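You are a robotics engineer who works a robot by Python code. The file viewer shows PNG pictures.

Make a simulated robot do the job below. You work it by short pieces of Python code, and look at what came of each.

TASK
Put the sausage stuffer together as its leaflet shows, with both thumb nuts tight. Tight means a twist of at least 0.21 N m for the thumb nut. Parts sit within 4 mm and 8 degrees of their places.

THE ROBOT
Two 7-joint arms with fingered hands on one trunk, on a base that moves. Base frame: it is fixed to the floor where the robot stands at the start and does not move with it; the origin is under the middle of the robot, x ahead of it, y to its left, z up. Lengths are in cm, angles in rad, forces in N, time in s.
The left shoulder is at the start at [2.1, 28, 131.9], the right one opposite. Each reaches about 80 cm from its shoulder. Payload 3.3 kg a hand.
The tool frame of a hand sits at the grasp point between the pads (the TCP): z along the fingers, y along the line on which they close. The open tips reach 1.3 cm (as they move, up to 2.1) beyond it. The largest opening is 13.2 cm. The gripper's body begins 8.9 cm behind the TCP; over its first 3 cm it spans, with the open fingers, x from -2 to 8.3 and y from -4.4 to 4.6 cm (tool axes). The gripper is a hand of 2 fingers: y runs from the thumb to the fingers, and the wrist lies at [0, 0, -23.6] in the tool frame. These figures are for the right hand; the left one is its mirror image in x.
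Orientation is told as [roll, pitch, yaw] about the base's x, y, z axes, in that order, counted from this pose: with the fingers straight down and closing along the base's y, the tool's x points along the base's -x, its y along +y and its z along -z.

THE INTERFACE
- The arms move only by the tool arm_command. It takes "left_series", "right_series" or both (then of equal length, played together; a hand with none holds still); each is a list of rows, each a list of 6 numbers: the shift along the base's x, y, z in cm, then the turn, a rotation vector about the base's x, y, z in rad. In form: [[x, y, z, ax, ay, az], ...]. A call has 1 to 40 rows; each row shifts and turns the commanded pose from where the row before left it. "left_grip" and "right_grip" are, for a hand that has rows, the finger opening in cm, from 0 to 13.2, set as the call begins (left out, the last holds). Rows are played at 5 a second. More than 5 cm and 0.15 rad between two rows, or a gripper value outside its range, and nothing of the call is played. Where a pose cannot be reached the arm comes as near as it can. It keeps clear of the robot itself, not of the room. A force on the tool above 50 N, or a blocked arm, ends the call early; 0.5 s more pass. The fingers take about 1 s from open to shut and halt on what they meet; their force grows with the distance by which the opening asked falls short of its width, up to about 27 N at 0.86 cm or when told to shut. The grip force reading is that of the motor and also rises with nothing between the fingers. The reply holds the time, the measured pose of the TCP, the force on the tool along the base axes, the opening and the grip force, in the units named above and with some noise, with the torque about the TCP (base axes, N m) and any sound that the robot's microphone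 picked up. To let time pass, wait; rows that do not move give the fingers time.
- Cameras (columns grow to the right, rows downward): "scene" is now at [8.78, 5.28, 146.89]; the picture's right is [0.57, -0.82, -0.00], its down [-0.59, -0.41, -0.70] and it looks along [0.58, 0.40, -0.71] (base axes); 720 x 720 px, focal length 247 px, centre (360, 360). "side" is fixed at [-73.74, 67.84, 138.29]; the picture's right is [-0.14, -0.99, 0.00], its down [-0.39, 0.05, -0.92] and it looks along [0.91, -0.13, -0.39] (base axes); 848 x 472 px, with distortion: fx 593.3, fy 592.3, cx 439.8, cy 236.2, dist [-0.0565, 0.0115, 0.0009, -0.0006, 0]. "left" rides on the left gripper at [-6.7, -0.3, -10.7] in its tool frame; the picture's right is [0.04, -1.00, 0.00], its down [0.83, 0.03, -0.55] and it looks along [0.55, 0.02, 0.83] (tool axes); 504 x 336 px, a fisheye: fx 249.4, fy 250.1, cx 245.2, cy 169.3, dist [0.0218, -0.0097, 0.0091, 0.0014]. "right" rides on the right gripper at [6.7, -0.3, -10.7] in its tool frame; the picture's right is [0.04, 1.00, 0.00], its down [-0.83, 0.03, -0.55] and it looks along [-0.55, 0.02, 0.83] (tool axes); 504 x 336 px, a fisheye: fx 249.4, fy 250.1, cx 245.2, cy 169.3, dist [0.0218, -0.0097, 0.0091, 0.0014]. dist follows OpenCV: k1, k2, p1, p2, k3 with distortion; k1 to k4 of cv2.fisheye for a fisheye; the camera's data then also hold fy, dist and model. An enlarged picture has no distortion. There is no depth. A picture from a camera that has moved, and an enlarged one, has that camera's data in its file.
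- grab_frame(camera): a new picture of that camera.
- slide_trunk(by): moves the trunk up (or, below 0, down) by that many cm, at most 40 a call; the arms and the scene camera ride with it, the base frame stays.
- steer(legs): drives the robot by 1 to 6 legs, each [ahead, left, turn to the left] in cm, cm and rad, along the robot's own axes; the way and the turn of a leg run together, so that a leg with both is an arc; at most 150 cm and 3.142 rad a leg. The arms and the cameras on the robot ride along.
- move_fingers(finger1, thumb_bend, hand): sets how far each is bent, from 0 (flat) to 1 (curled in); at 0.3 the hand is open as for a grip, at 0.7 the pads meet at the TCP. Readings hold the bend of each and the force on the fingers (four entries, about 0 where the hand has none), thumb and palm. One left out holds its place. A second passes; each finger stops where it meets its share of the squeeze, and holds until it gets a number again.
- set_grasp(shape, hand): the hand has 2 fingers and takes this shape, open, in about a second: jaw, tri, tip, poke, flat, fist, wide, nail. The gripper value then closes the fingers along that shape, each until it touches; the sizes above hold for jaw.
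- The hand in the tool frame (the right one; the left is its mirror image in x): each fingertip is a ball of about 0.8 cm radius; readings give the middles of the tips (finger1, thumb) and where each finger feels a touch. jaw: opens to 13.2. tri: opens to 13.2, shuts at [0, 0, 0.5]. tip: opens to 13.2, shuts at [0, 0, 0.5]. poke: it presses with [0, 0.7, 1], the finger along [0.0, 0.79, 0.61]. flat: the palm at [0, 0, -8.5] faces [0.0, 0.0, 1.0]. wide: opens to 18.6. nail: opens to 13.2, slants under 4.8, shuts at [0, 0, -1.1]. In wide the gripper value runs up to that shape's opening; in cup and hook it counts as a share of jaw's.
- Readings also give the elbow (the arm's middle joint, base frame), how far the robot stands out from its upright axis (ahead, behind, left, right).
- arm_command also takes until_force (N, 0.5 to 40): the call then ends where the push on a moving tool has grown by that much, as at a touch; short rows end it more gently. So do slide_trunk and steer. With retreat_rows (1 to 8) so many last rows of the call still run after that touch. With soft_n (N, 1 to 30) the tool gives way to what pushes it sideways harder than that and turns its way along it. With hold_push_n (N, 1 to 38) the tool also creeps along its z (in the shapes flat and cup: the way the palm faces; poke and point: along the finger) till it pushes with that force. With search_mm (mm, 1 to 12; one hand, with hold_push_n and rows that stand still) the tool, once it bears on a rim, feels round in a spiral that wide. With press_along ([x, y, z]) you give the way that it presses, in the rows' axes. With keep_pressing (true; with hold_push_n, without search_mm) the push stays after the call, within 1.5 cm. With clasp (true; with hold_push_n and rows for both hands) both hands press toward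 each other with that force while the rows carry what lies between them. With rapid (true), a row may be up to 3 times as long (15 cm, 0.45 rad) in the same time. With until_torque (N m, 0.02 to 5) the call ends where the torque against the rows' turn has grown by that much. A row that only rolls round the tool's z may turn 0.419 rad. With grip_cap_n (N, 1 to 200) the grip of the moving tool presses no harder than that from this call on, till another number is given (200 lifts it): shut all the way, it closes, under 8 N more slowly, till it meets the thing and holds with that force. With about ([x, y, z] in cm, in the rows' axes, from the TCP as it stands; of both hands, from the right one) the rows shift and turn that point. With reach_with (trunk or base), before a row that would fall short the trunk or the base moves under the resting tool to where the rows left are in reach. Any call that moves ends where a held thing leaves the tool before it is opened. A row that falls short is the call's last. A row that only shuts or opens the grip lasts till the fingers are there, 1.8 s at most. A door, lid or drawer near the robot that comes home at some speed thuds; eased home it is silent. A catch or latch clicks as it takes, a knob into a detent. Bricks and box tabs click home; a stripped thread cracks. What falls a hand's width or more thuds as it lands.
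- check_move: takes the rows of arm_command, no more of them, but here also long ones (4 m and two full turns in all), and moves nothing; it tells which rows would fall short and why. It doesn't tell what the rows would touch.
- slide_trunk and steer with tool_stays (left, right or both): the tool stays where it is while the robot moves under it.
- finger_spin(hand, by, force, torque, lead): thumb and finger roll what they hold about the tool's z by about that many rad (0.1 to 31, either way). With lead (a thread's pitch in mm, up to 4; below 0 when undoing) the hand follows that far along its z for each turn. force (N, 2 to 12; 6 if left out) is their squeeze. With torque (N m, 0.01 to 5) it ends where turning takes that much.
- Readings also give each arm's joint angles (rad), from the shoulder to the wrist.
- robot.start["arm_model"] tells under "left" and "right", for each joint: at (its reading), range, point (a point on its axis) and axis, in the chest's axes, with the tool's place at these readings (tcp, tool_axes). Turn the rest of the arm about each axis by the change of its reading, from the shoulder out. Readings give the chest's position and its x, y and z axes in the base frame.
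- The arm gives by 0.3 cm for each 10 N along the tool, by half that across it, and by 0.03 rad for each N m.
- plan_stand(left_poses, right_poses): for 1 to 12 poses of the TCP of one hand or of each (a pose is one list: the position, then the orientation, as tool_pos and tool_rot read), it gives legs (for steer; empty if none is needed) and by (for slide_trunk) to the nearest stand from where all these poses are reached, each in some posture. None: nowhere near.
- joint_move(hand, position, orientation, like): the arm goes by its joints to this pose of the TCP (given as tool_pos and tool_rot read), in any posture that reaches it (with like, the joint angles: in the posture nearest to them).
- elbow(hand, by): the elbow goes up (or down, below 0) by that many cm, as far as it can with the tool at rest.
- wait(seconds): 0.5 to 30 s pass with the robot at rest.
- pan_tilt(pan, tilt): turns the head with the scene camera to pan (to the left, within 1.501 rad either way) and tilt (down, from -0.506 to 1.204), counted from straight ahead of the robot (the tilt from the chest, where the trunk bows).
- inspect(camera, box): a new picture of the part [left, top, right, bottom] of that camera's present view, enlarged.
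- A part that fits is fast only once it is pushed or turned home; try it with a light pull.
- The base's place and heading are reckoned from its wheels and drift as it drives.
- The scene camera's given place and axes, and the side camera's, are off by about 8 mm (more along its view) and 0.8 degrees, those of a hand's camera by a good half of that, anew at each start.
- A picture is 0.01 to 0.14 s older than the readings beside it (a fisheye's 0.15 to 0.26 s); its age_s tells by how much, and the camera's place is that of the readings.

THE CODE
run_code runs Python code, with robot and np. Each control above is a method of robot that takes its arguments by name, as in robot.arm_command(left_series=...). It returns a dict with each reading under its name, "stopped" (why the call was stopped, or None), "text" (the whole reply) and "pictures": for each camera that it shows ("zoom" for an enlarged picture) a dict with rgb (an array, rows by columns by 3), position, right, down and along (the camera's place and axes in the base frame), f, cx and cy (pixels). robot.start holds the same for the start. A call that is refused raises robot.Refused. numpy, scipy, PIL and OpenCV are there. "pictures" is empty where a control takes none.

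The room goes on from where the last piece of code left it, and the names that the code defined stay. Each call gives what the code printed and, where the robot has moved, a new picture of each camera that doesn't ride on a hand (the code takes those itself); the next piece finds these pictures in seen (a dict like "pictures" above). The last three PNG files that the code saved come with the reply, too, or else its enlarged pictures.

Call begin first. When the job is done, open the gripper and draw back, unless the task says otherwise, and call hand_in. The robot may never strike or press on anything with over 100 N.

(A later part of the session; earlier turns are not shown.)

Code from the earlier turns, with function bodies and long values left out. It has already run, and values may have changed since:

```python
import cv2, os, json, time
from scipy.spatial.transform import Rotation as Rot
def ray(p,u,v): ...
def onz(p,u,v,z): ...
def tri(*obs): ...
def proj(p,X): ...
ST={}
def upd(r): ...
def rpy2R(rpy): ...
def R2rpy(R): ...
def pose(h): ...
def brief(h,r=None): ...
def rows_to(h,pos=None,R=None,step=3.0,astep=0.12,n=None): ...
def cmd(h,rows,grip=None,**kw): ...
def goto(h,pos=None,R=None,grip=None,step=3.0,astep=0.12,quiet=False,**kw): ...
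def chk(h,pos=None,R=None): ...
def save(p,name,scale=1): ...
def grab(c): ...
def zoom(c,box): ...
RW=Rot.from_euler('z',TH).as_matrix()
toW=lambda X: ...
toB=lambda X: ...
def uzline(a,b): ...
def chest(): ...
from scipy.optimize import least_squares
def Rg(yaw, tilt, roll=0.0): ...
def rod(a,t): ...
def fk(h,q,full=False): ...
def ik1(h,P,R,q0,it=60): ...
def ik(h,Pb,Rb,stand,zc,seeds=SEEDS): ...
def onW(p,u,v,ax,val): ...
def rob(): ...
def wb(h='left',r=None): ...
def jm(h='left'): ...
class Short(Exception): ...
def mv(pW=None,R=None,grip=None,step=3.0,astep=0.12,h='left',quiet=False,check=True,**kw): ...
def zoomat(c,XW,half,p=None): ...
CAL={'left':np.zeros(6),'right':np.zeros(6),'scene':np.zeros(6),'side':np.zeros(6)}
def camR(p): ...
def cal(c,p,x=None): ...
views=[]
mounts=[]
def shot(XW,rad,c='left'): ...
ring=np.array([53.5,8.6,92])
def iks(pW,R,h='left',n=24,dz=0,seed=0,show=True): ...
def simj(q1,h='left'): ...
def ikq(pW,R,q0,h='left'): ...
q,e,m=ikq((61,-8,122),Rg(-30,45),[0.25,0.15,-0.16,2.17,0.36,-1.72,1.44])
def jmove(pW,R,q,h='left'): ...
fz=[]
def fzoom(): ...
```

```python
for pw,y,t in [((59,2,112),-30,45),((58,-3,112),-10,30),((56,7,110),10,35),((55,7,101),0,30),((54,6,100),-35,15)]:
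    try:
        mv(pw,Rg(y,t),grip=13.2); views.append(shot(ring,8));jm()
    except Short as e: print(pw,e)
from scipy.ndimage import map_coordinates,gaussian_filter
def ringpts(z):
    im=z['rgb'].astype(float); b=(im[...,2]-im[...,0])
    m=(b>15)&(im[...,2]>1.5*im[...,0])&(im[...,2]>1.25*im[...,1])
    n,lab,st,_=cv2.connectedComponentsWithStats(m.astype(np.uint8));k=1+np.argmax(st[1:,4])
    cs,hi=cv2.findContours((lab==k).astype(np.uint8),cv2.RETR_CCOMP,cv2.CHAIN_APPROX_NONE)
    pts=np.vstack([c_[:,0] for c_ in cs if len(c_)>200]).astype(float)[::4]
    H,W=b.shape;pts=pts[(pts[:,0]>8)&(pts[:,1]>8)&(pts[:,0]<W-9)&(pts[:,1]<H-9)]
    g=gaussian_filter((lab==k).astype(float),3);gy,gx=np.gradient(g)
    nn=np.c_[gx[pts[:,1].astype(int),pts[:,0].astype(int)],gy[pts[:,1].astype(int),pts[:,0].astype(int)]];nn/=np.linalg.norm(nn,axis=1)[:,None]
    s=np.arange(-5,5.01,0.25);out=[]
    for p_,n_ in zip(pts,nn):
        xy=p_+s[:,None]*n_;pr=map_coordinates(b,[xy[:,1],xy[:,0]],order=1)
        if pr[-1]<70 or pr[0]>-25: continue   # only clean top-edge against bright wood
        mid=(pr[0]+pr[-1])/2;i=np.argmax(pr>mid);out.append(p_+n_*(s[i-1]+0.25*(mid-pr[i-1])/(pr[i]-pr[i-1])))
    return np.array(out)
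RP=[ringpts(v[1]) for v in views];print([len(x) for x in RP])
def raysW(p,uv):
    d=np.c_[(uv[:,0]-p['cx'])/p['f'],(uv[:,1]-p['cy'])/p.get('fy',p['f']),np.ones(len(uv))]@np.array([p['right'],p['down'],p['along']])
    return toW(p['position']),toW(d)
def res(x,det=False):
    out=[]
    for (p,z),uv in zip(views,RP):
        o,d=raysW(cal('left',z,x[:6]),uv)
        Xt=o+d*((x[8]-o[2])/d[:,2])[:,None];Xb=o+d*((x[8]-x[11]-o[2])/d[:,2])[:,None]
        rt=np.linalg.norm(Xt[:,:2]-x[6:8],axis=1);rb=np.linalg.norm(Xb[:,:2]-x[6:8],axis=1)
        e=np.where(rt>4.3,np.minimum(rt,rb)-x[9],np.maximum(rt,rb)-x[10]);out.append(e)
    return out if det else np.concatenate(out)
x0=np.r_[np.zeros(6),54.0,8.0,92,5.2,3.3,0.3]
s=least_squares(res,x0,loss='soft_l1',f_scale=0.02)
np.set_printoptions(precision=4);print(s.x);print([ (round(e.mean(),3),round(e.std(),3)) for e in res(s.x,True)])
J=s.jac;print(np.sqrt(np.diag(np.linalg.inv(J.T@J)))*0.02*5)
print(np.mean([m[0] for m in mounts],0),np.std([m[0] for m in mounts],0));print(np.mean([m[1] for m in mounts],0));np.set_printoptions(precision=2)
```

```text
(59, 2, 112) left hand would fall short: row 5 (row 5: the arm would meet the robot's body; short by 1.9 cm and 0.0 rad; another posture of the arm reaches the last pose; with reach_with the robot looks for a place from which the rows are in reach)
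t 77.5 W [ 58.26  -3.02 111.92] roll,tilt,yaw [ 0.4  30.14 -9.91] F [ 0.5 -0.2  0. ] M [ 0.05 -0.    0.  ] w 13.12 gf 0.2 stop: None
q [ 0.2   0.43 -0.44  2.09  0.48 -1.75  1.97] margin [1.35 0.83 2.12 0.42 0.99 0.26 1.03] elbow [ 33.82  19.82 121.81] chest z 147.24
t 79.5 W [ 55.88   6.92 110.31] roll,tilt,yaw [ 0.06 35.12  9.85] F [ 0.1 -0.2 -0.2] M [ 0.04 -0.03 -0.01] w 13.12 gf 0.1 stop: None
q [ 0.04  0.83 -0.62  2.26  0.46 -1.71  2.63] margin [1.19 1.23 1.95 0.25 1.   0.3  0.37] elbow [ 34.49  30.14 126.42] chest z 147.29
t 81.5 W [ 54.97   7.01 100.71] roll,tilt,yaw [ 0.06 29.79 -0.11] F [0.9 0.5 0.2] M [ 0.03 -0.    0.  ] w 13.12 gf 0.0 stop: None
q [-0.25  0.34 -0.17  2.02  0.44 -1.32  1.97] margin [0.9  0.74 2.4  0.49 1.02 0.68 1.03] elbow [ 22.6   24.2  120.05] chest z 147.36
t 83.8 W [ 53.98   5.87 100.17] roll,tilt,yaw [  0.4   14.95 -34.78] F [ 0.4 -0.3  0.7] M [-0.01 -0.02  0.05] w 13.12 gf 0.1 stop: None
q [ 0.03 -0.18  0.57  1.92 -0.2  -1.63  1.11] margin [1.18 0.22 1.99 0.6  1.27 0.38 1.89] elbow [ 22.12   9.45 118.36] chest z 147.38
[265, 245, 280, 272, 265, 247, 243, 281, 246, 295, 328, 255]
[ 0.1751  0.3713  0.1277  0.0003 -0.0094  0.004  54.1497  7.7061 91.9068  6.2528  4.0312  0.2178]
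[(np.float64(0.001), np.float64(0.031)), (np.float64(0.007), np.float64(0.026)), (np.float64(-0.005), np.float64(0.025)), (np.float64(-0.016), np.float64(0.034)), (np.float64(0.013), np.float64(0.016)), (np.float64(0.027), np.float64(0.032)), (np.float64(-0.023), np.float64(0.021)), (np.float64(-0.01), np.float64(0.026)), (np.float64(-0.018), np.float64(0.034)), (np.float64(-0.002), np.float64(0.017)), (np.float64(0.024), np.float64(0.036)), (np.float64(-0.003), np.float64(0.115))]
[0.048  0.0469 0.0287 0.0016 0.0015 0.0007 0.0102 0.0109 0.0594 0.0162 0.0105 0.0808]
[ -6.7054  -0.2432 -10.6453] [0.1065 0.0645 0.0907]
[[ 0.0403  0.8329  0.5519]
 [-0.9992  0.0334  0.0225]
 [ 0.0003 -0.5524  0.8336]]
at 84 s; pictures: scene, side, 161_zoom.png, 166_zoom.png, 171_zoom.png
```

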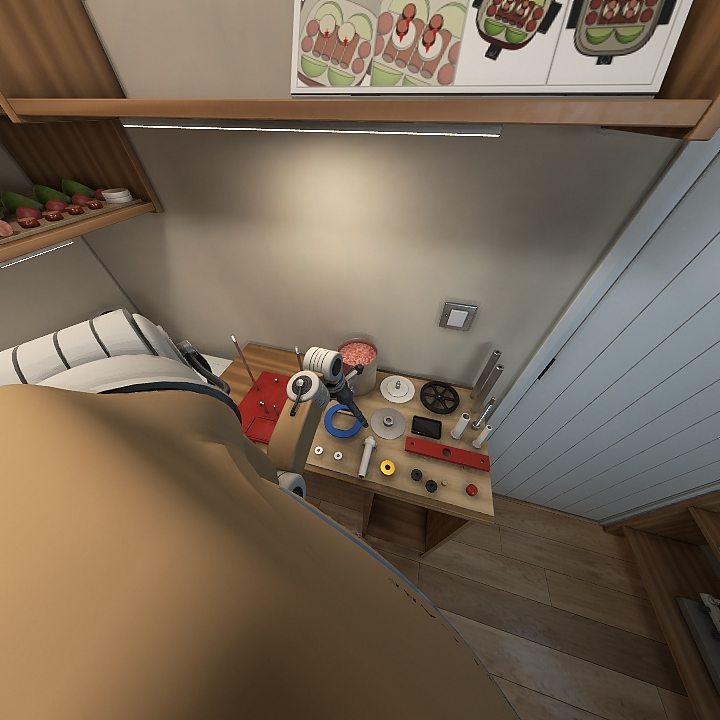

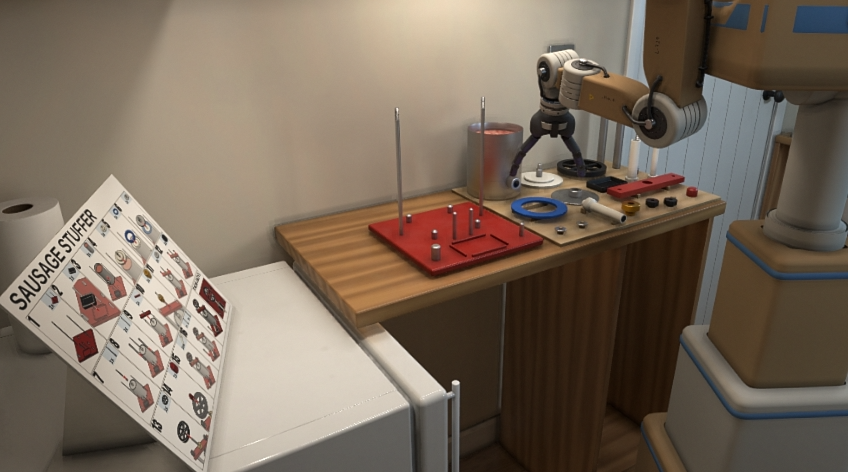

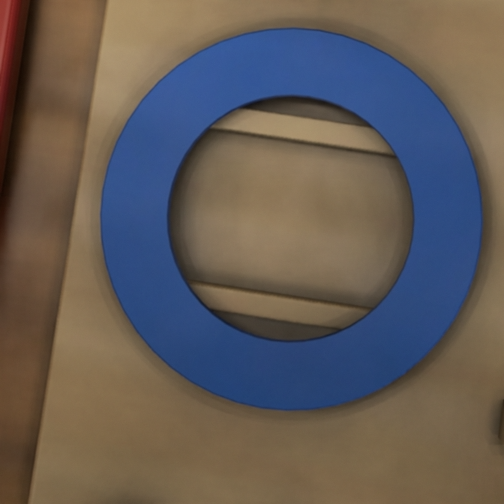

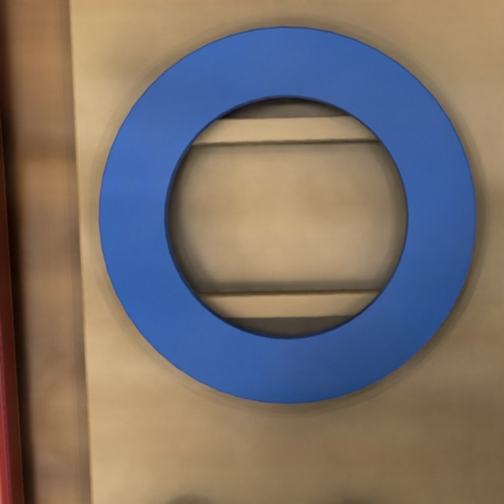

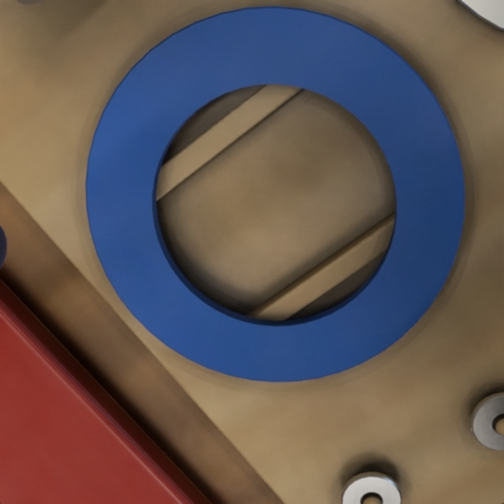

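```python
def res1(x,i,dx):
    z=cal('left',views[i][1],x[:6]);o,d=raysW(z,RP[i]);o=o+dx
    Xt=o+d*((x[8]-o[2])/d[:,2])[:,None];Xb=o+d*((x[8]-x[11]-o[2])/d[:,2])[:,None]
    rt=np.linalg.norm(Xt[:,:2]-x[6:8],axis=1);rb=np.linalg.norm(Xb[:,:2]-x[6:8],axis=1)
    return np.where(rt>5.1,np.minimum(rt,rb)-x[9],np.maximum(rt,rb)-x[10])
np.set_printoptions(precision=3)
s=least_squares(lambda x:np.concatenate([res1(x,i,0) for i in range(len(views))]),s.x,loss='soft_l1',f_scale=0.02);print(s.x)
mm=np.mean([m[0] for m in mounts],0)
for i in range(len(views)):
    t=least_squares(lambda dx:res1(s.x,i,dx),np.zeros(3),loss='soft_l1',f_scale=0.01)
    Rt=camR(views[i][0])@mounts[i][1].T
    print(i,t.x,res1(s.x,i,t.x).std().round(3),'reading-vs-cam (W)',toW(Rt@(mounts[i][0]-mm)), Rot.from_matrix(mounts[i][1]@mounts[0][1].T).as_rotvec()*1000)
np.set_printoptions(precision=2)
```

```text
[ 0.175  0.371  0.128  0.    -0.009  0.004 54.15   7.706 91.907  6.253  4.031  0.218]
0 [0.043 0.009 0.015] 0.006 reading-vs-cam (W) [-0.18   0.017  0.024] [0. 0. 0.]
1 [ 0.021 -0.032 -0.001] 0.006 reading-vs-cam (W) [ 0.097 -0.064 -0.037] [-4.737 -0.799  0.386]
2 [-0.007  0.03   0.012] 0.007 reading-vs-cam (W) [ 0.135 -0.115  0.048] [-2.009 -0.157  0.56 ]
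3 [-0.019 -0.092  0.103] 0.009 reading-vs-cam (W) [ 0.155  0.038 -0.133] [-3.841 -0.324  1.901]
4 [-0.007  0.044 -0.071] 0.006 reading-vs-cam (W) [-0.045  0.099  0.086] [-0.462 -1.45   1.163]
5 [ 0.03   0.005 -0.107] 0.009 reading-vs-cam (W) [-0.028 -0.057  0.024] [-1.661  1.759  0.773]
6 [ 0.054 -0.017  0.12 ] 0.006 reading-vs-cam (W) [-0.052 -0.052 -0.12 ] [-2.309  0.557  0.448]
7 [-0.024 -0.009  0.062] 0.006 reading-vs-cam (W) [ 0.153 -0.001  0.012] [-1.389 -1.543  0.449]
8 [-0.027 -0.011  0.094] 0.008 reading-vs-cam (W) [ 0.087 -0.06  -0.041] [-1.217 -1.275  0.958]
9 [-0.02  -0.01   0.015] 0.006 reading-vs-cam (W) [-0.126 -0.018 -0.117] [-2.155 -2.835  1.673]
10 [ 0.043 -0.017 -0.091] 0.008 reading-vs-cam (W) [-0.136  0.072  0.128] [-2.946 -0.292  0.257]
11 [-0.073  0.162 -0.02 ] 0.007 reading-vs-cam (W) [ 0.08  -0.009 -0.053] [ 0.168 -1.963  1.317]
at 84 s; pictures: none, as the robot has not moved
```

```python
CAL['left']=s.x[:6].copy()
MP=np.mean([m[0] for m in mounts],0); U_,_,V_=np.linalg.svd(np.mean([m[1] for m in mounts],0));MR=U_@V_
def toolpose(p):
    "tool pose (W) that goes with an uncalibrated left picture"
    Rt=camR(p)@MR.T; return toW(np.array(p['position'])-Rt@MP), RW.T@Rt
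def C_(z): return cal(z.get('cam','left'),z)
def pW(z,X): return proj(C_(z),toB(X))
def circ(c,r,n=90,ax=(0,0,1)):
    a=np.linspace(0,2*np.pi,n,endpoint=False);ax=np.array(ax,float);ax/=np.linalg.norm(ax)
    e1=np.cross([0,1,0] if abs(ax[1])<0.9 else [0,0,1],ax);e1/=np.linalg.norm(e1);e2=np.cross(ax,e1)
    return np.array(c,float)+r*(np.cos(a)[:,None]*e1+np.sin(a)[:,None]*e2)
def ov(z,items=(),sc=2,gamma=1.0):
    im=z['rgb'];im=(255*(im/255.)**gamma).astype(np.uint8)
    im=cv2.resize(im,None,fx=sc,fy=sc,interpolation=cv2.INTER_CUBIC)
    cols=[(0,255,0),(255,0,255),(0,255,255),(255,255,0),(255,128,0)]
    for k,X in enumerate(items):
        X=np.atleast_2d(X);uv=(pW(z,X)+0.5)*sc-0.5
        for u,v in uv:
            if abs(u)<5000 and abs(v)<5000:
                if len(X)==1: cv2.drawMarker(im,(int(round(u)),int(round(v))),cols[k%5],cv2.MARKER_CROSS,14,1)
                else: cv2.circle(im,(int(round(u*4)),int(round(v*4))),4,cols[k%5],-1,cv2.LINE_AA,2)
    return im
def px2W(z,u,v,val,ax=2,sc=1):
    return onW(C_(z),(u+0.5)/sc-0.5,(v+0.5)/sc-0.5,ax,val)
def ortho(z,c,half,zz,n=700,grid=1.0,gamma=1.0):
    t=np.linspace(half,-half,n);uu,vv=np.meshgrid(c[0]+t,c[1]+t,indexing='ij')
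    uv=pW(z,np.c_[uu.ravel(),vv.ravel(),np.full(n*n,zz)]).reshape(n,n,2).astype(np.float32)
    im=cv2.remap(z['rgb'],uv[...,0],uv[...,1],cv2.INTER_CUBIC);im=(255*(im/255.)**gamma).astype(np.uint8)
    if grid:
        k=(n-1)/(2*half)
        for a in np.arange(np.ceil((c[0]-half)/grid),(c[0]+half)/grid)*grid:
            y=int(round((c[0]+half-a)*k));cv2.putText(im,'%g'%a,(0,y),0,0.4,(255,255,0),1)
            for b in np.arange(np.ceil((c[1]-half)/grid),(c[1]+half)/grid)*grid:
                x=int(round((c[1]+half-b)*k));cv2.circle(im,(x,y),1,(0,255,0),-1)
        for b in np.arange(np.ceil((c[1]-half)/grid),(c[1]+half)/grid)*grid:
            cv2.putText(im,'%g'%b,(int((c[1]+half-b)*k)-8,12),0,0.4,(255,255,0),1)
    return im
def samp(z,X,sig=0.8):
    key='_f%g'%sig
    if key not in z: z[key]=np.sqrt(cv2.GaussianBlur(z['rgb'].astype(np.float32),(0,0),sig)+4)
    sh=X.shape[:-1];uv=pW(z,X.reshape(-1,3))
    H,W=z['rgb'].shape[:2];ok=(uv[:,0]>2)&(uv[:,1]>2)&(uv[:,0]<W-3)&(uv[:,1]<H-3)
    o=np.stack([map_coordinates(z[key][...,k],[uv[:,1],uv[:,0]],order=1,mode='nearest') for k in range(3)],-1)
    return o.reshape(*sh,3),ok.reshape(sh)
def fitc(z,c,r,sr=0.5,dr=0.0,arc=None,ax=(0,0,1),n=72,full=False):
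    "circle in the plane through c: coarse search +-sr (centre), +-dr (radius), then edge fit. arc in degrees from +u toward +v"
    c=np.array(c,float);E=circ([0,0,0],1,4,ax);e1,e2=E[0],E[1]
    a=np.radians(np.linspace(*(arc or (0,360)),n,endpoint=False));N=np.cos(a)[:,None]*e1+np.sin(a)[:,None]*e2
    pix=np.linalg.norm(toB(c)-z['position'])/z['f'];st=max(pix*1.0,sr/12);h=max(st,pix*1.3)
    g=np.arange(-sr,sr+1e-6,st);best=(-1,)
    for rr in (np.arange(r-dr,r+dr+1e-6,st) if dr else [r]):
        cc=c+g[:,None,None]*e1+g[None,:,None]*e2
        A,ok=samp(z,cc[:,:,None,:]+N*(rr+h));B,_=samp(z,cc[:,:,None,:]+N*(rr-h))
        sc=(np.sqrt(np.linalg.norm(A-B,axis=-1))*ok).mean(-1);i,j=np.unravel_index(sc.argmax(),sc.shape)
        if sc[i,j]>best[0]: best=(sc[i,j],cc[i,j],rr)
    _,c,r=best
    for it in range(2):
        w=max(3*pix,st*1.5) if it==0 else 2.5*pix
        s_=np.linspace(-w,w,25);X=c+N[:,None,:]*(r+s_)[None,:,None]
        A,ok=samp(z,X+N[:,None,:]*pix*0.7);B,_=samp(z,X-N[:,None,:]*pix*0.7);G=np.linalg.norm(A-B,axis=-1)*ok
        i=G.argmax(1);gm=G.max(1);good=(i>0)&(i<24)&(gm>0.3*np.median(gm))&(gm>0.15)
        P=X[np.arange(n),i][good]
        if len(P)<8: break
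        def f(x): return np.linalg.norm(P-(c+x[0]*e1+x[1]*e2),axis=1)-(r+(x[2] if dr else 0))
        t=least_squares(f,np.zeros(3),loss='cauchy',f_scale=pix*0.6);c=c+t.x[0]*e1+t.x[1]*e2;r=r+(t.x[2] if dr else 0)
    inl=int((np.abs(np.linalg.norm(P-c,axis=1)-r)<pix).sum())
    return (c,r,inl,P) if full else (c,round(float(r),3),inl)
def multi(zs,cs):
    "triangulate a point from its plane positions in several views"
    A=np.zeros((3,3));b=np.zeros(3);L=[]
    for z,c in zip(zs,cs):
        o=toW(C_(z)['position']);d=(c-o)/np.linalg.norm(c-o);M=np.eye(3)-np.outer(d,d);A+=M;b+=M@o;L.append((o,M))
    x=np.linalg.solve(A,b);return x,np.array([np.linalg.norm(M@(x-o)) for o,M in L])
def tile(ims,cols=2):
    h=max(i.shape[0] for i in ims);w=max(i.shape[1] for i in ims);rows=(len(ims)+cols-1)//cols
    o=np.zeros((rows*h,cols*w,3),np.uint8)
    for k,i in enumerate(ims): o[k//cols*h:k//cols*h+i.shape[0],k%cols*w:k%cols*w+i.shape[1]]=i
    return o
def look(XW,rad,c='left',p=None):
    p=p or grab(c); d=np.linalg.norm(toB(XW)-p['position'])
    mn={'left':42,'right':42,'scene':60,'side':40}[c]
    return zoomat(c,XW,max(mn,np.arctan(rad/d)*p['f']),p)
def settle(s=0.5): return upd(robot.wait(seconds=s))
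cmd('left',[[0]*6]*6,3.0);settle()
p=grab('left');P,R=toolpose(p);z=look(P,4,p=p)
tips=[P+R@np.array(t) for t in ST['left_fingertips']];dirc=toW(C_(z)['position'])
save(ov(z,[circ(t,0.8,ax=t-dirc) for t in tips]+[P]),'f.png');print(ST['left_fingertips'],ST['left_width'])
```

```text
[[-0.03, 2.29, 0.53], [-0.04, -2.29, 0.52]] 2.91
at 88 s; pictures: scene, side, f.png
```

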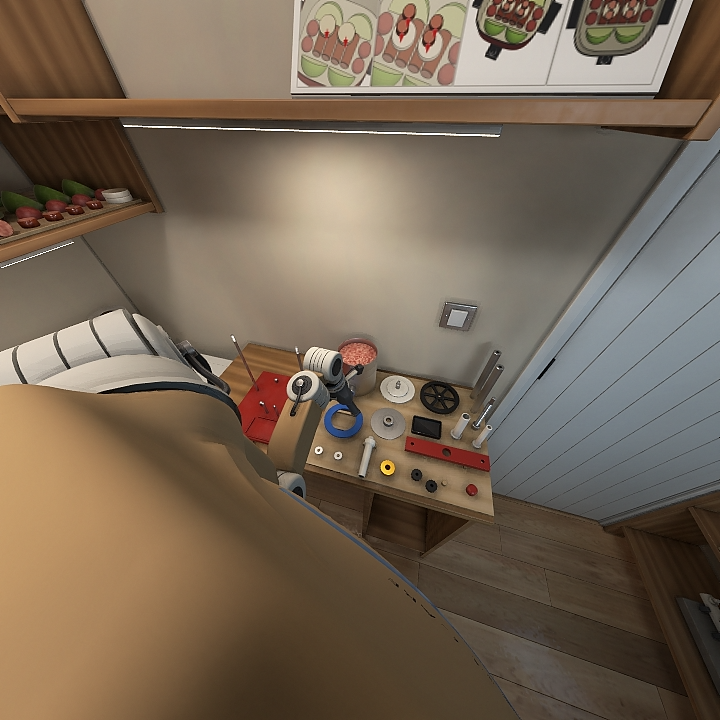

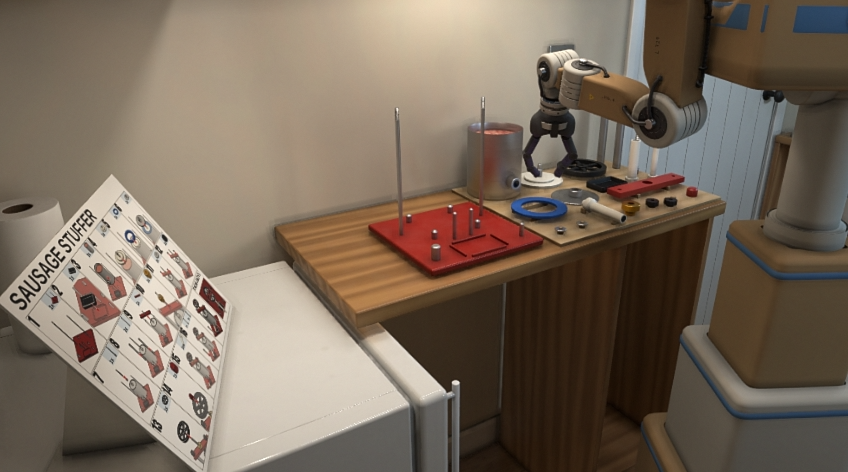

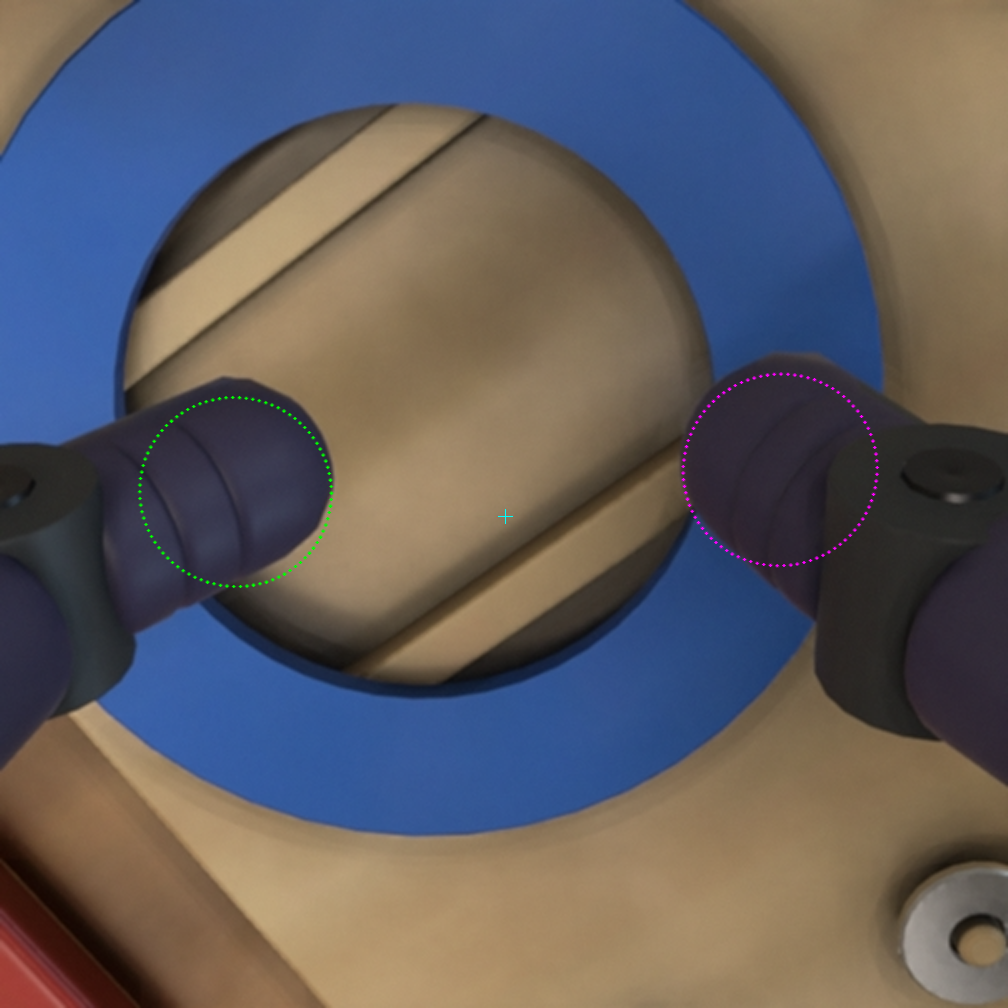

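```python
mv((52,6,108),Rg(-10,20),grip=9)
BV=[]
def tiles(c='left',boxes=None):
    settle();out=[]
    for b in boxes or [(60,0,260,200),(240,0,440,200),(60,130,260,330),(240,130,440,330)]:
        z=zoom(c,b);z['cam']=c;out.append(z)
    return out
mv((47,14,108),Rg(10,20));jm()
mv((47,30,106),Rg(20,25));jm()
settle();p=grab('left');save(p,'l.png',2)
z1=look((45,30.5,92),7,p=p);save(ortho(z1,(45,30.5),7,91.9,n=900),'o.png')
```

```text
t 89.6 W [ 52.01   6.16 107.89] roll,tilt,yaw [ -0.23  20.05 -10.31] F [ 0.4  0.4 -0.2] M [0.03 0.02 0.01] w 8.79 gf 0.1 stop: None
t 90.9 W [ 47.01  14.14 108.03] roll,tilt,yaw [-0.29 20.11  9.91] F [0.4 0.4 0.2] M [ 0.01 -0.   -0.01] w 8.79 gf 0.0 stop: None
q [-0.33 -0.08  0.45  2.44 -0.1  -1.77  1.94] margin [0.82 0.32 2.12 0.07 1.37 0.23 1.06] elbow [ 14.54  16.95 118.86] chest z 147.45
t 92.5 W [ 47.08  29.9  106.01] roll,tilt,yaw [ 0.17 24.64 20.05] F [-0.1 -0.1  0.5] M [0.   0.03 0.03] w 8.79 gf 0.0 stop: None
q [-0.07 -0.23  1.06  2.28  0.5  -1.63  0.89] margin [1.08 0.17 1.5  0.24 0.97 0.38 2.11] elbow [ 18.49  10.81 118.44] chest z 147.37
at 93 s; pictures: scene, side, l.png, o.png
```

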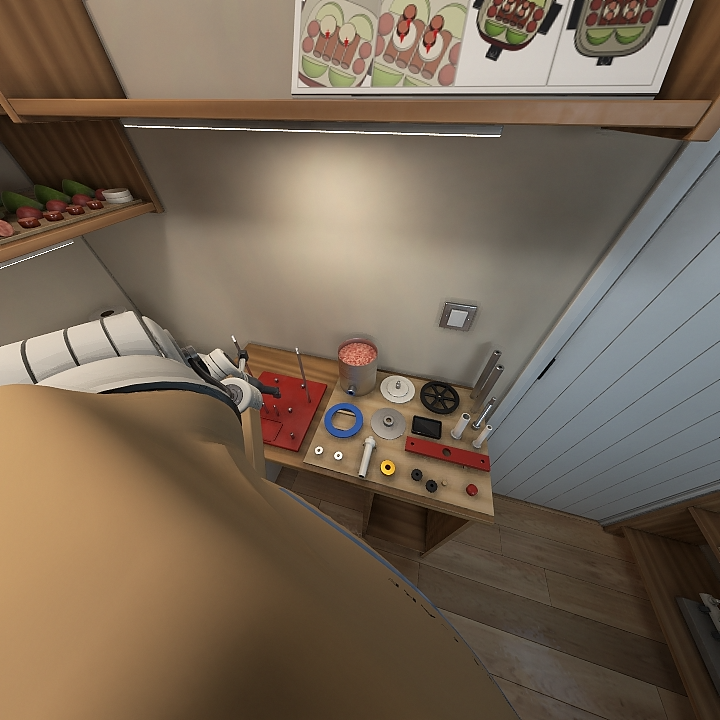

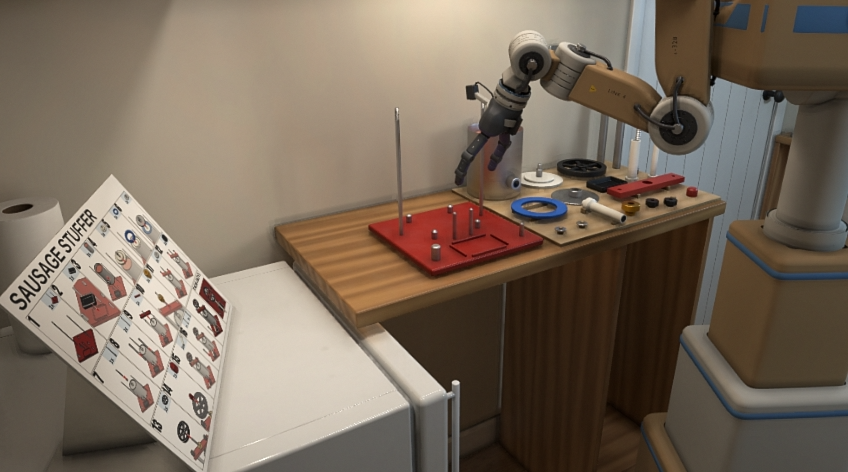

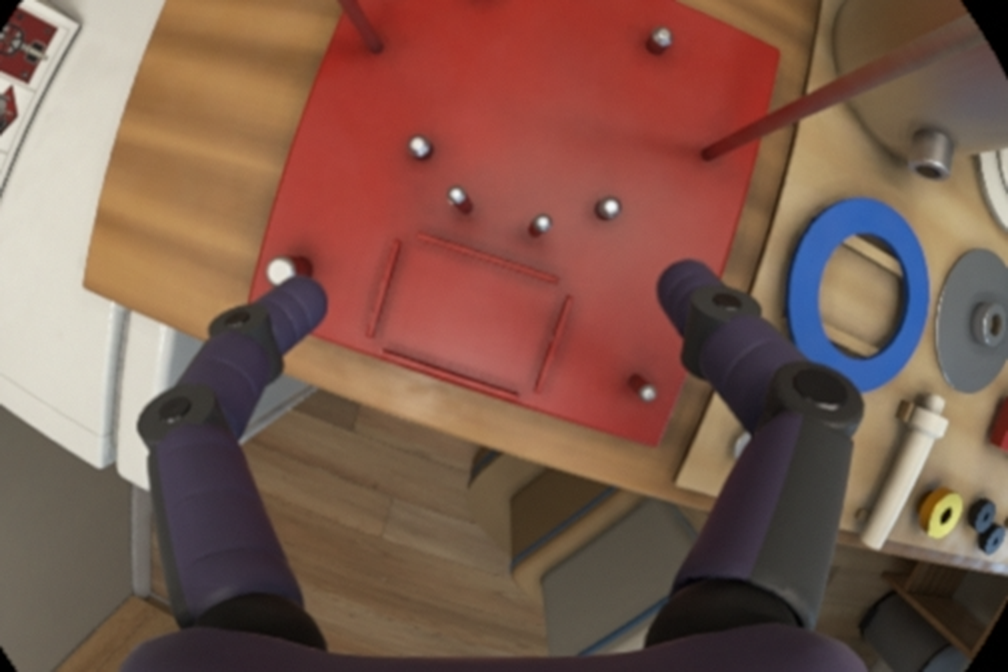

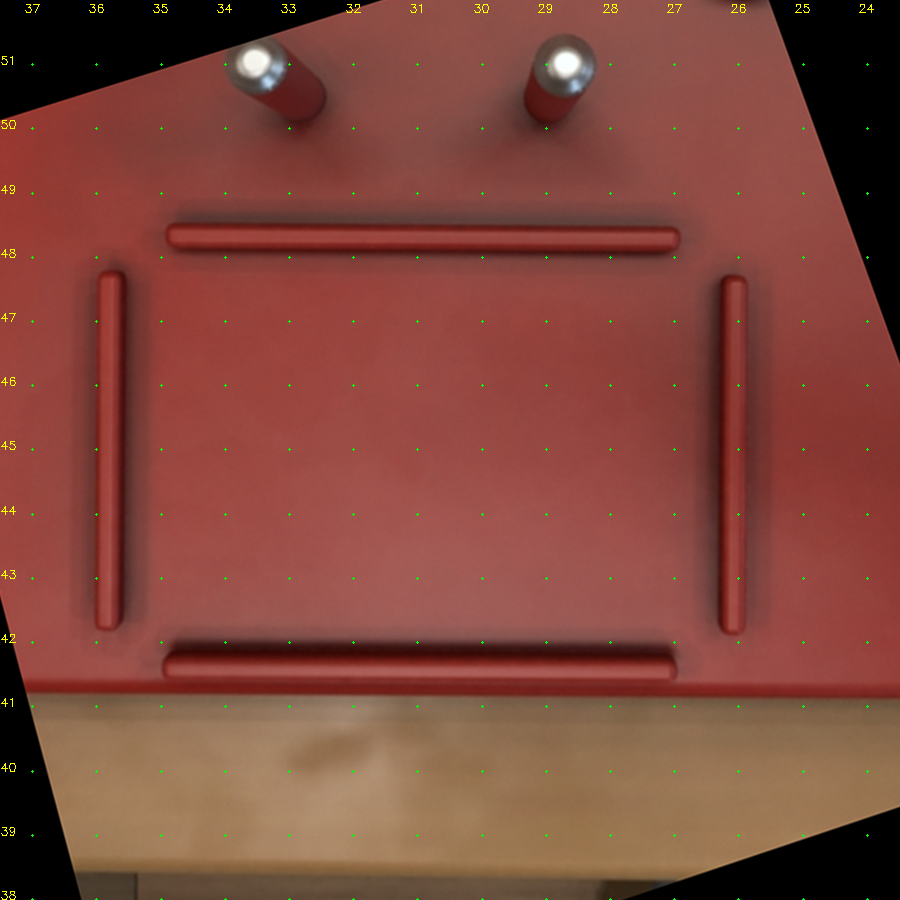

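```python
feat={'pFL':(52.4,36,93.2),'pFR':(52.4,25.9,93.2),'pBL':(63,36,93.2),'pBR':(63,25.9,93.2),'tL':(50.5,32.9,96),'tR':(50.5,29,96),'gL':(44.5,41,94),'gR':(44.5,20.8,94)}
def shots(feat,rad=2):
    settle();p=grab('left');out={}
    for k,X in feat.items():
        u,v=proj(cal('left',p),toB(X))[0]
        if 30<u<474 and 20<v<316: out[k]=look(X,rad,p=p)
    return p,out
pA,FA=shots(feat)
mv((54,31,106),Rg(0,25),grip=11);jm()
pB,FB=shots(feat)
mv((60,31,104),Rg(0,25));jm()
pC,FC=shots(feat)
ims=[]
for F in (FA,FB,FC):
    for k in feat: ims.append(ortho(F[k],feat[k],1.5,feat[k][2],n=240,grid=1) if k in F else np.zeros((240,240,3),np.uint8))
save(tile(ims,8),'o.png')
```

```text
t 95.4 W [ 54.05  30.85 106.01] roll,tilt,yaw [-0.06 25.27  0.23] F [-0.   1.2  0.4] M [ 0.01  0.02 -0.04] w 10.83 gf 0.1 stop: None
q [ 0.21 -0.05  1.24  2.02  0.48 -1.72  0.39] margin [1.36 0.35 1.33 0.49 0.98 0.29 2.61] elbow [ 27.85  11.83 119.19] chest z 147.37
t 97.1 W [ 59.84  31.23 103.83] roll,tilt,yaw [-0.17 24.92  0.23] F [-0.3  0.5 -0.4] M [ 0.05 -0.02  0.03] w 10.83 gf 0.2 stop: None
q [ 0.31  0.05  1.19  1.76  0.48 -1.57  0.42] margin [1.46 0.45 1.38 0.75 0.99 0.43 2.58] elbow [ 31.79  12.62 120.02] chest z 147.37
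at 98 s; pictures: scene, side, o.png
```

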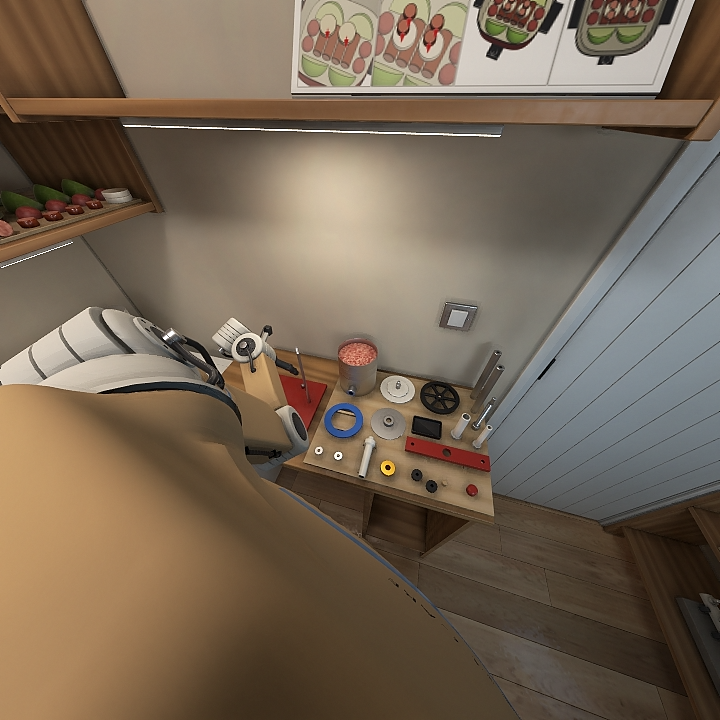

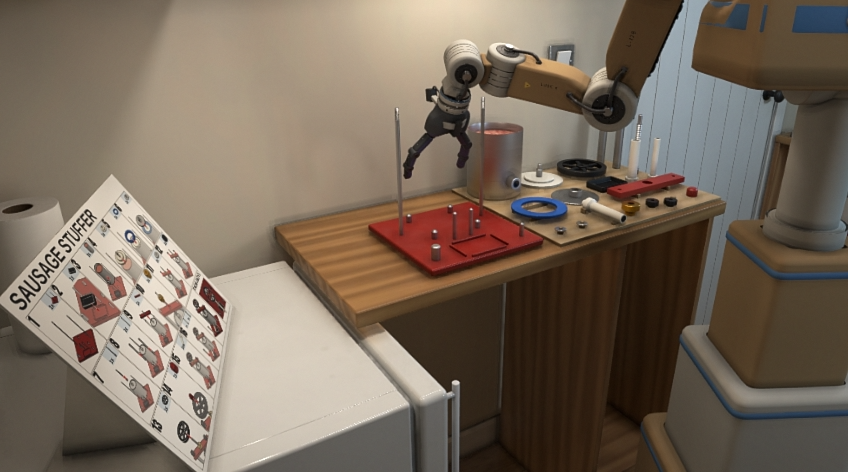

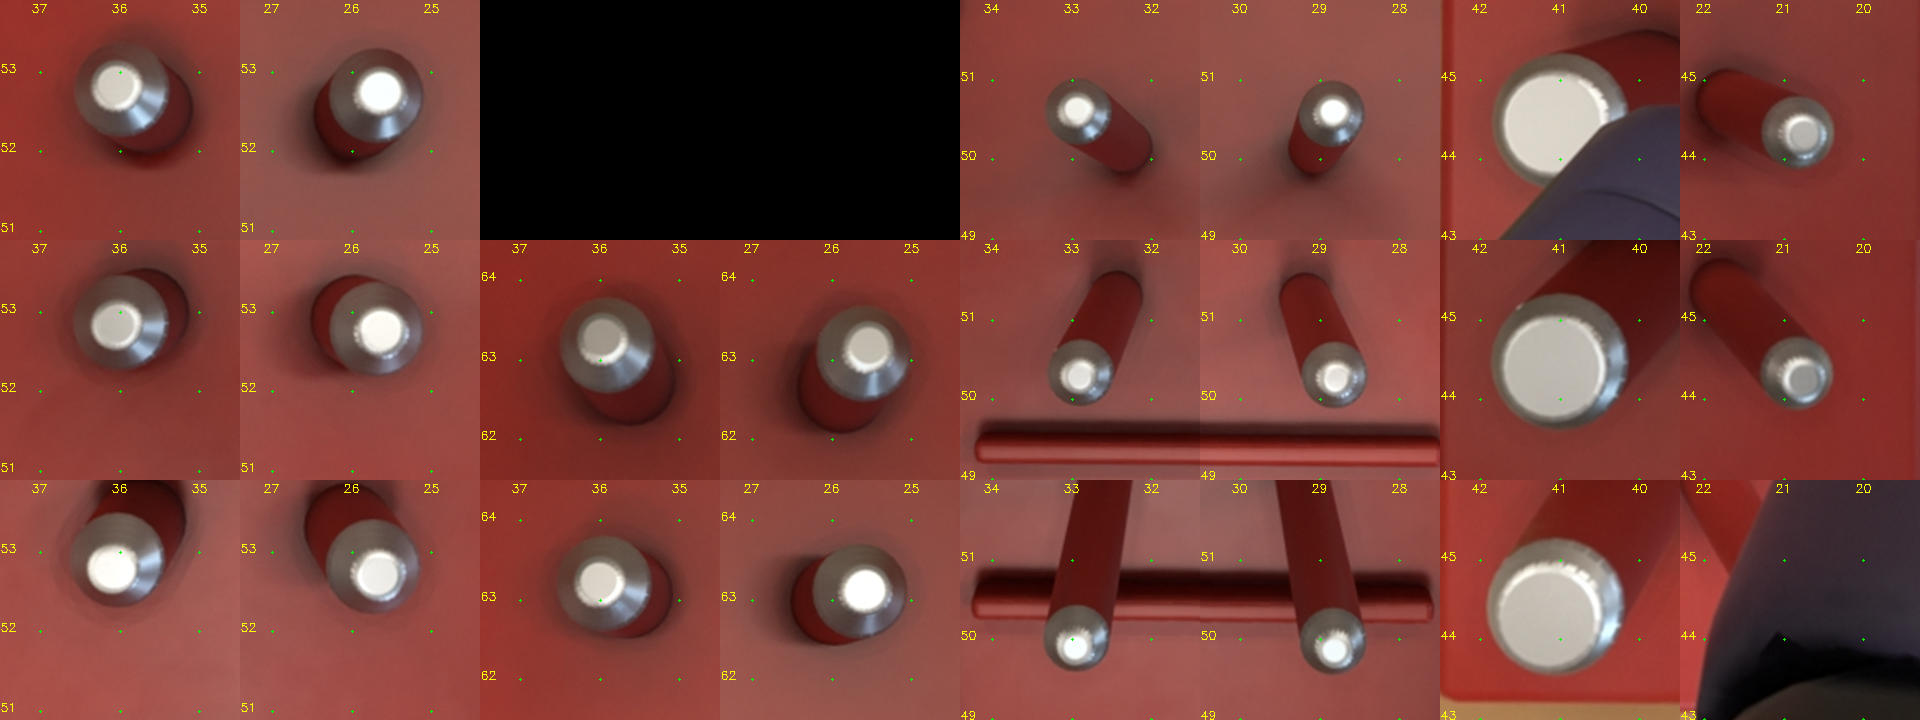

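```python
rr={'p':0.58,'t':0.42,'gL':0.85,'gR':0.45}
PIN={}
for k in feat:
    zs=[];cs=[]
    for nm,F in (('A',FA),('B',FB),('C',FC)):
        if k in F and (nm,k) not in (('C','gR'),):
            c0=np.array(feat[k])+([0.3,0,0] if k[0]=='p' else [-0.2,0,0])
            c_,r_,n_=fitc(F[k],c0,rr.get(k,rr.get(k[0])),sr=0.5,dr=0.03);zs.append(F[k]);cs.append(c_);print('  ',k,nm,c_,r_,n_)
    PIN[k],e=multi(zs,cs);print(k,PIN[k],e)
print('centre',np.mean([PIN[k] for k in('pFL','pFR','pBL','pBR')],0))
mv((58,31,116),Rg(0,40));jm()
rodf={'rL':(57.9,40.6,117),'rR':(57.8,21.1,117)}
pD,FD=shots(rodf,1.5)
mv((60,33,120),Rg(10,45));jm()
pE,FE=shots(rodf,1.5)
save(tile([ov(F[k],[rodf[k]],1) for F in(FD,FE) for k in F]),'o.png')
```

```text
pFL A [52.78 35.98 93.2 ] 0.593 59
   pFL B [52.87 35.99 93.2 ] 0.593 58
   pFL C [52.9  36.03 93.2 ] 0.594 42
pFL [52.83 36.05 92.96] [0.02 0.02 0.03]
   pFR A [52.71 25.7  93.2 ] 0.591 53
   pFR B [52.8 25.7 93.2] 0.585 63
   pFR C [52.82 25.74 93.2 ] 0.592 63
pFR [52.75 25.67 92.98] [0.01 0.03 0.02]
   pBL B [63.19 35.91 93.2 ] 0.599 67
   pBL C [63.21 35.95 93.2 ] 0.595 64
pBL [63.21 35.94 93.13] [0.02 0.02]
   pBR B [63.08 25.61 93.2 ] 0.59 69
   pBR C [62.99 25.96 93.2 ] 0.563 45
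pBR [62.98 25.84 93.45] [0.18 0.18]
   tL A [50.61 32.92 96.  ] 0.415 58
   tL B [50.34 32.89 96.  ] 0.416 53
   tL C [50.07 32.95 96.  ] 0.381 42
tL [50.52 32.82 96.85] [0.02 0.02 0.04]
   tR A [50.58 28.85 96.  ] 0.416 52
   tR B [50.31 28.81 96.  ] 0.416 52
   tR C [50.01 28.86 96.  ] 0.393 41
tR [50.49 28.91 96.89] [0.02 0.02 0.04]
   gL A [44.55 40.95 94.  ] 0.786 37
   gL B [44.54 40.96 94.  ] 0.798 46
   gL C [44.42 41.06 94.  ] 0.859 58
gL [44.59 40.91 94.19] [0.04 0.03 0.06]
   gR A [44.35 20.83 94.  ] 0.453 70
   gR B [44.34 20.84 94.  ] 0.452 60
gR [44.35 20.85 94.03] [0.01 0.01]
centre [57.95 30.88 93.13]
t 99.1 W [ 57.93  30.77 116.22] roll,tilt,yaw [ 0.   39.65 -0.06] F [0.7 0.3 0.8] M [-0.01 -0.03 -0.01] w 10.83 gf 0.1 stop: None
q [ 0.36  0.01  1.26  2.21  0.5  -1.85  0.33] margin [1.51 0.42 1.3  0.3  0.96 0.15 2.67] elbow [ 31.92  11.31 120.41] chest z 147.34
t 100.5 W [ 60.16  33.2  119.9 ] roll,tilt,yaw [ 0.23 45.21  9.8 ] F [ 0.6 -0.2  0.1] M [-0.01 -0.01  0.02] w 10.83 gf 0.2 stop: None
q [ 0.34  0.06  1.19  2.24  0.5  -1.76  0.55] margin [1.5  0.46 1.38 0.27 0.96 0.25 2.45] elbow [ 32.69  12.4  120.49] chest z 147.34
at 101 s; pictures: scene, side, o.png
```

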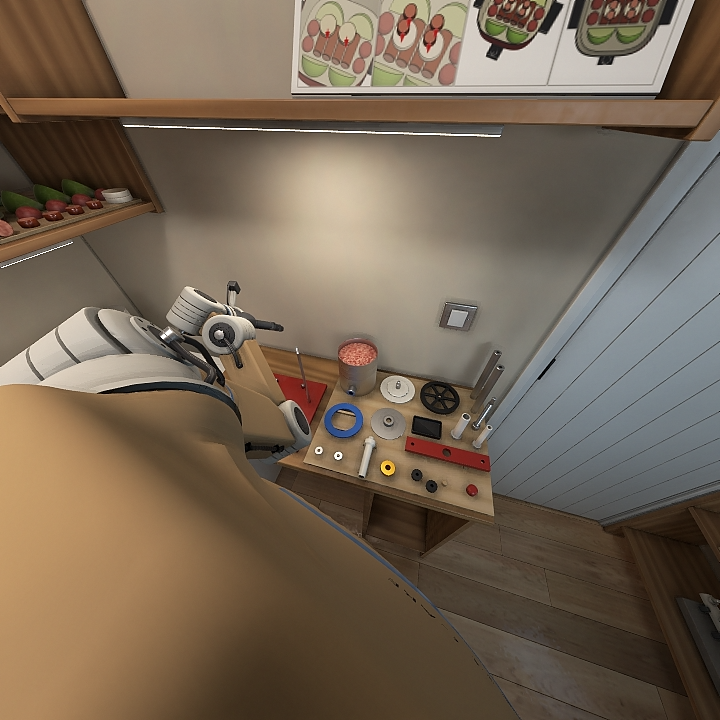

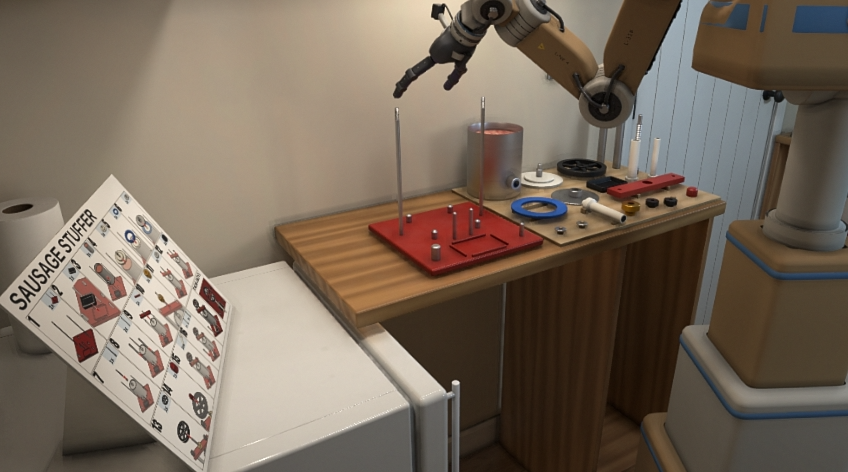

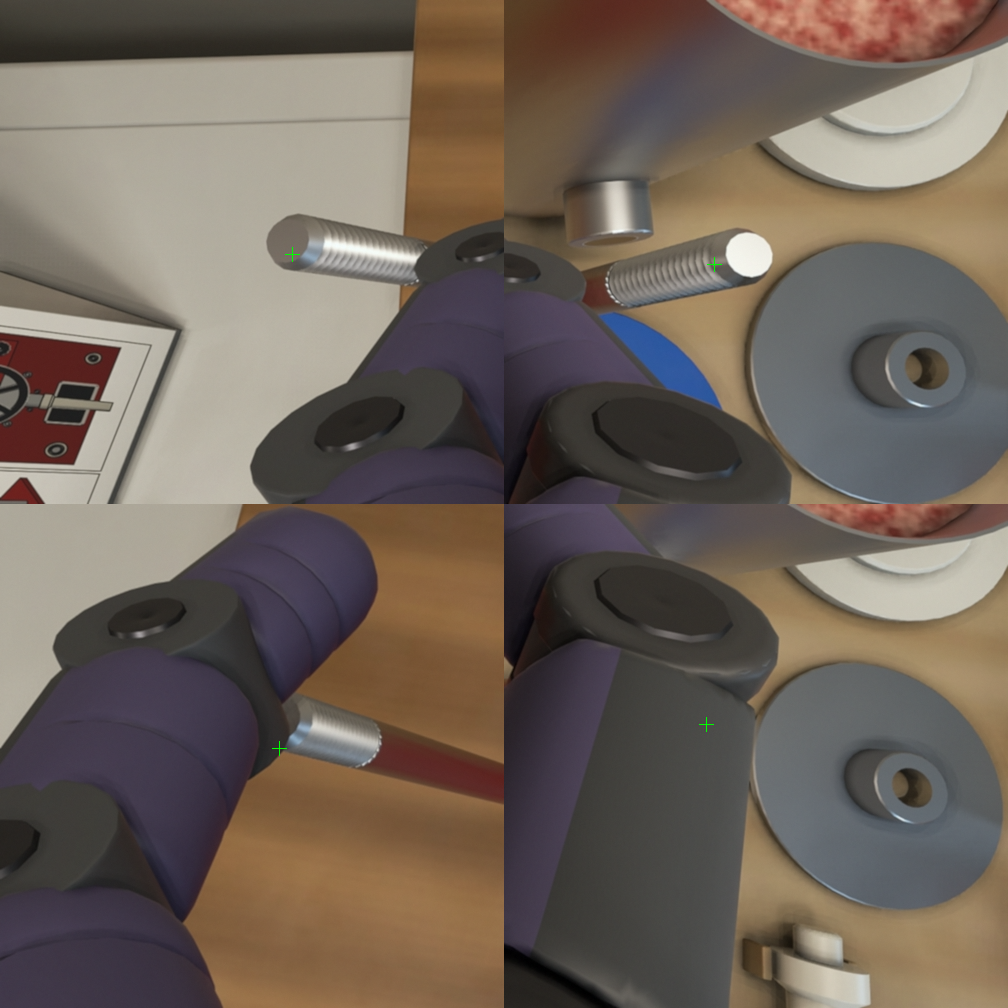

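```python
CEN=np.array([57.97,30.80]);YAW0=-0.55
mv((61,31,123),Rg(5,48),grip=6)
mv((61,8,122),Rg(-10,48));jm()
mv((58,-14,110),Rg(-10,30),grip=11);jm()
settle();p=grab('left');save(p,'l.png',2)
tz1=look((58.6,-18.5,92),6.5,p=p)
mv((56,-18,104),Rg(0,25));jm();settle()
tz2=look((58.6,-18.5,92),6.5)
save(tile([ortho(z,(58.6,-18.5),6,92,n=800,gamma=0.6) for z in(tz1,tz2)]),'o.png')
```

```text
t 101.8 W [ 60.75  30.99 122.84] roll,tilt,yaw [-0.23 47.73  4.98] F [0.  0.5 0.1] M [-0.02  0.01 -0.03] w 7.77 gf 0.1 stop: None
t 104.8 W [ 61.02   7.76 122.21] roll,tilt,yaw [-0.06 47.9  -9.68] F [-0.1  0.6  0. ] M [-0.01  0.    0.03] w 6.0 gf 0.1 stop: None
q [ 0.11 -0.14  0.53  2.45 -0.13 -1.66  1.48] margin [1.26 0.26 2.04 0.06 1.34 0.35 1.53] elbow [ 24.85   9.22 118.62] chest z 147.2
t 107.0 W [ 58.1  -14.01 109.88] roll,tilt,yaw [  0.29  30.02 -10.14] F [ 0.2 -1.2  0.1] M [0.01 0.01 0.02] w 10.92 gf 0.0 stop: None
q [ 0.39  0.18 -0.41  1.77 -0.41 -1.68  2.73] margin [1.54 0.58 2.15 0.75 1.06 0.32 0.27] elbow [ 34.58  10.94 121.83] chest z 147.37
t 108.6 W [ 56.01 -18.03 103.85] roll,tilt,yaw [ 0.11 25.1   0.29] F [0.4 0.1 0. ] M [ 0.01 -0.03 -0.02] w 10.92 gf 0.0 stop: None
q [ 0.51  0.12 -0.65  1.44 -0.25 -1.6   2.96] margin [1.66 0.52 1.91 1.08 1.21 0.4  0.04] elbow [ 35.9    7.31 123.01] chest z 147.37
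at 109 s; pictures: scene, side, l.png, o.png
```

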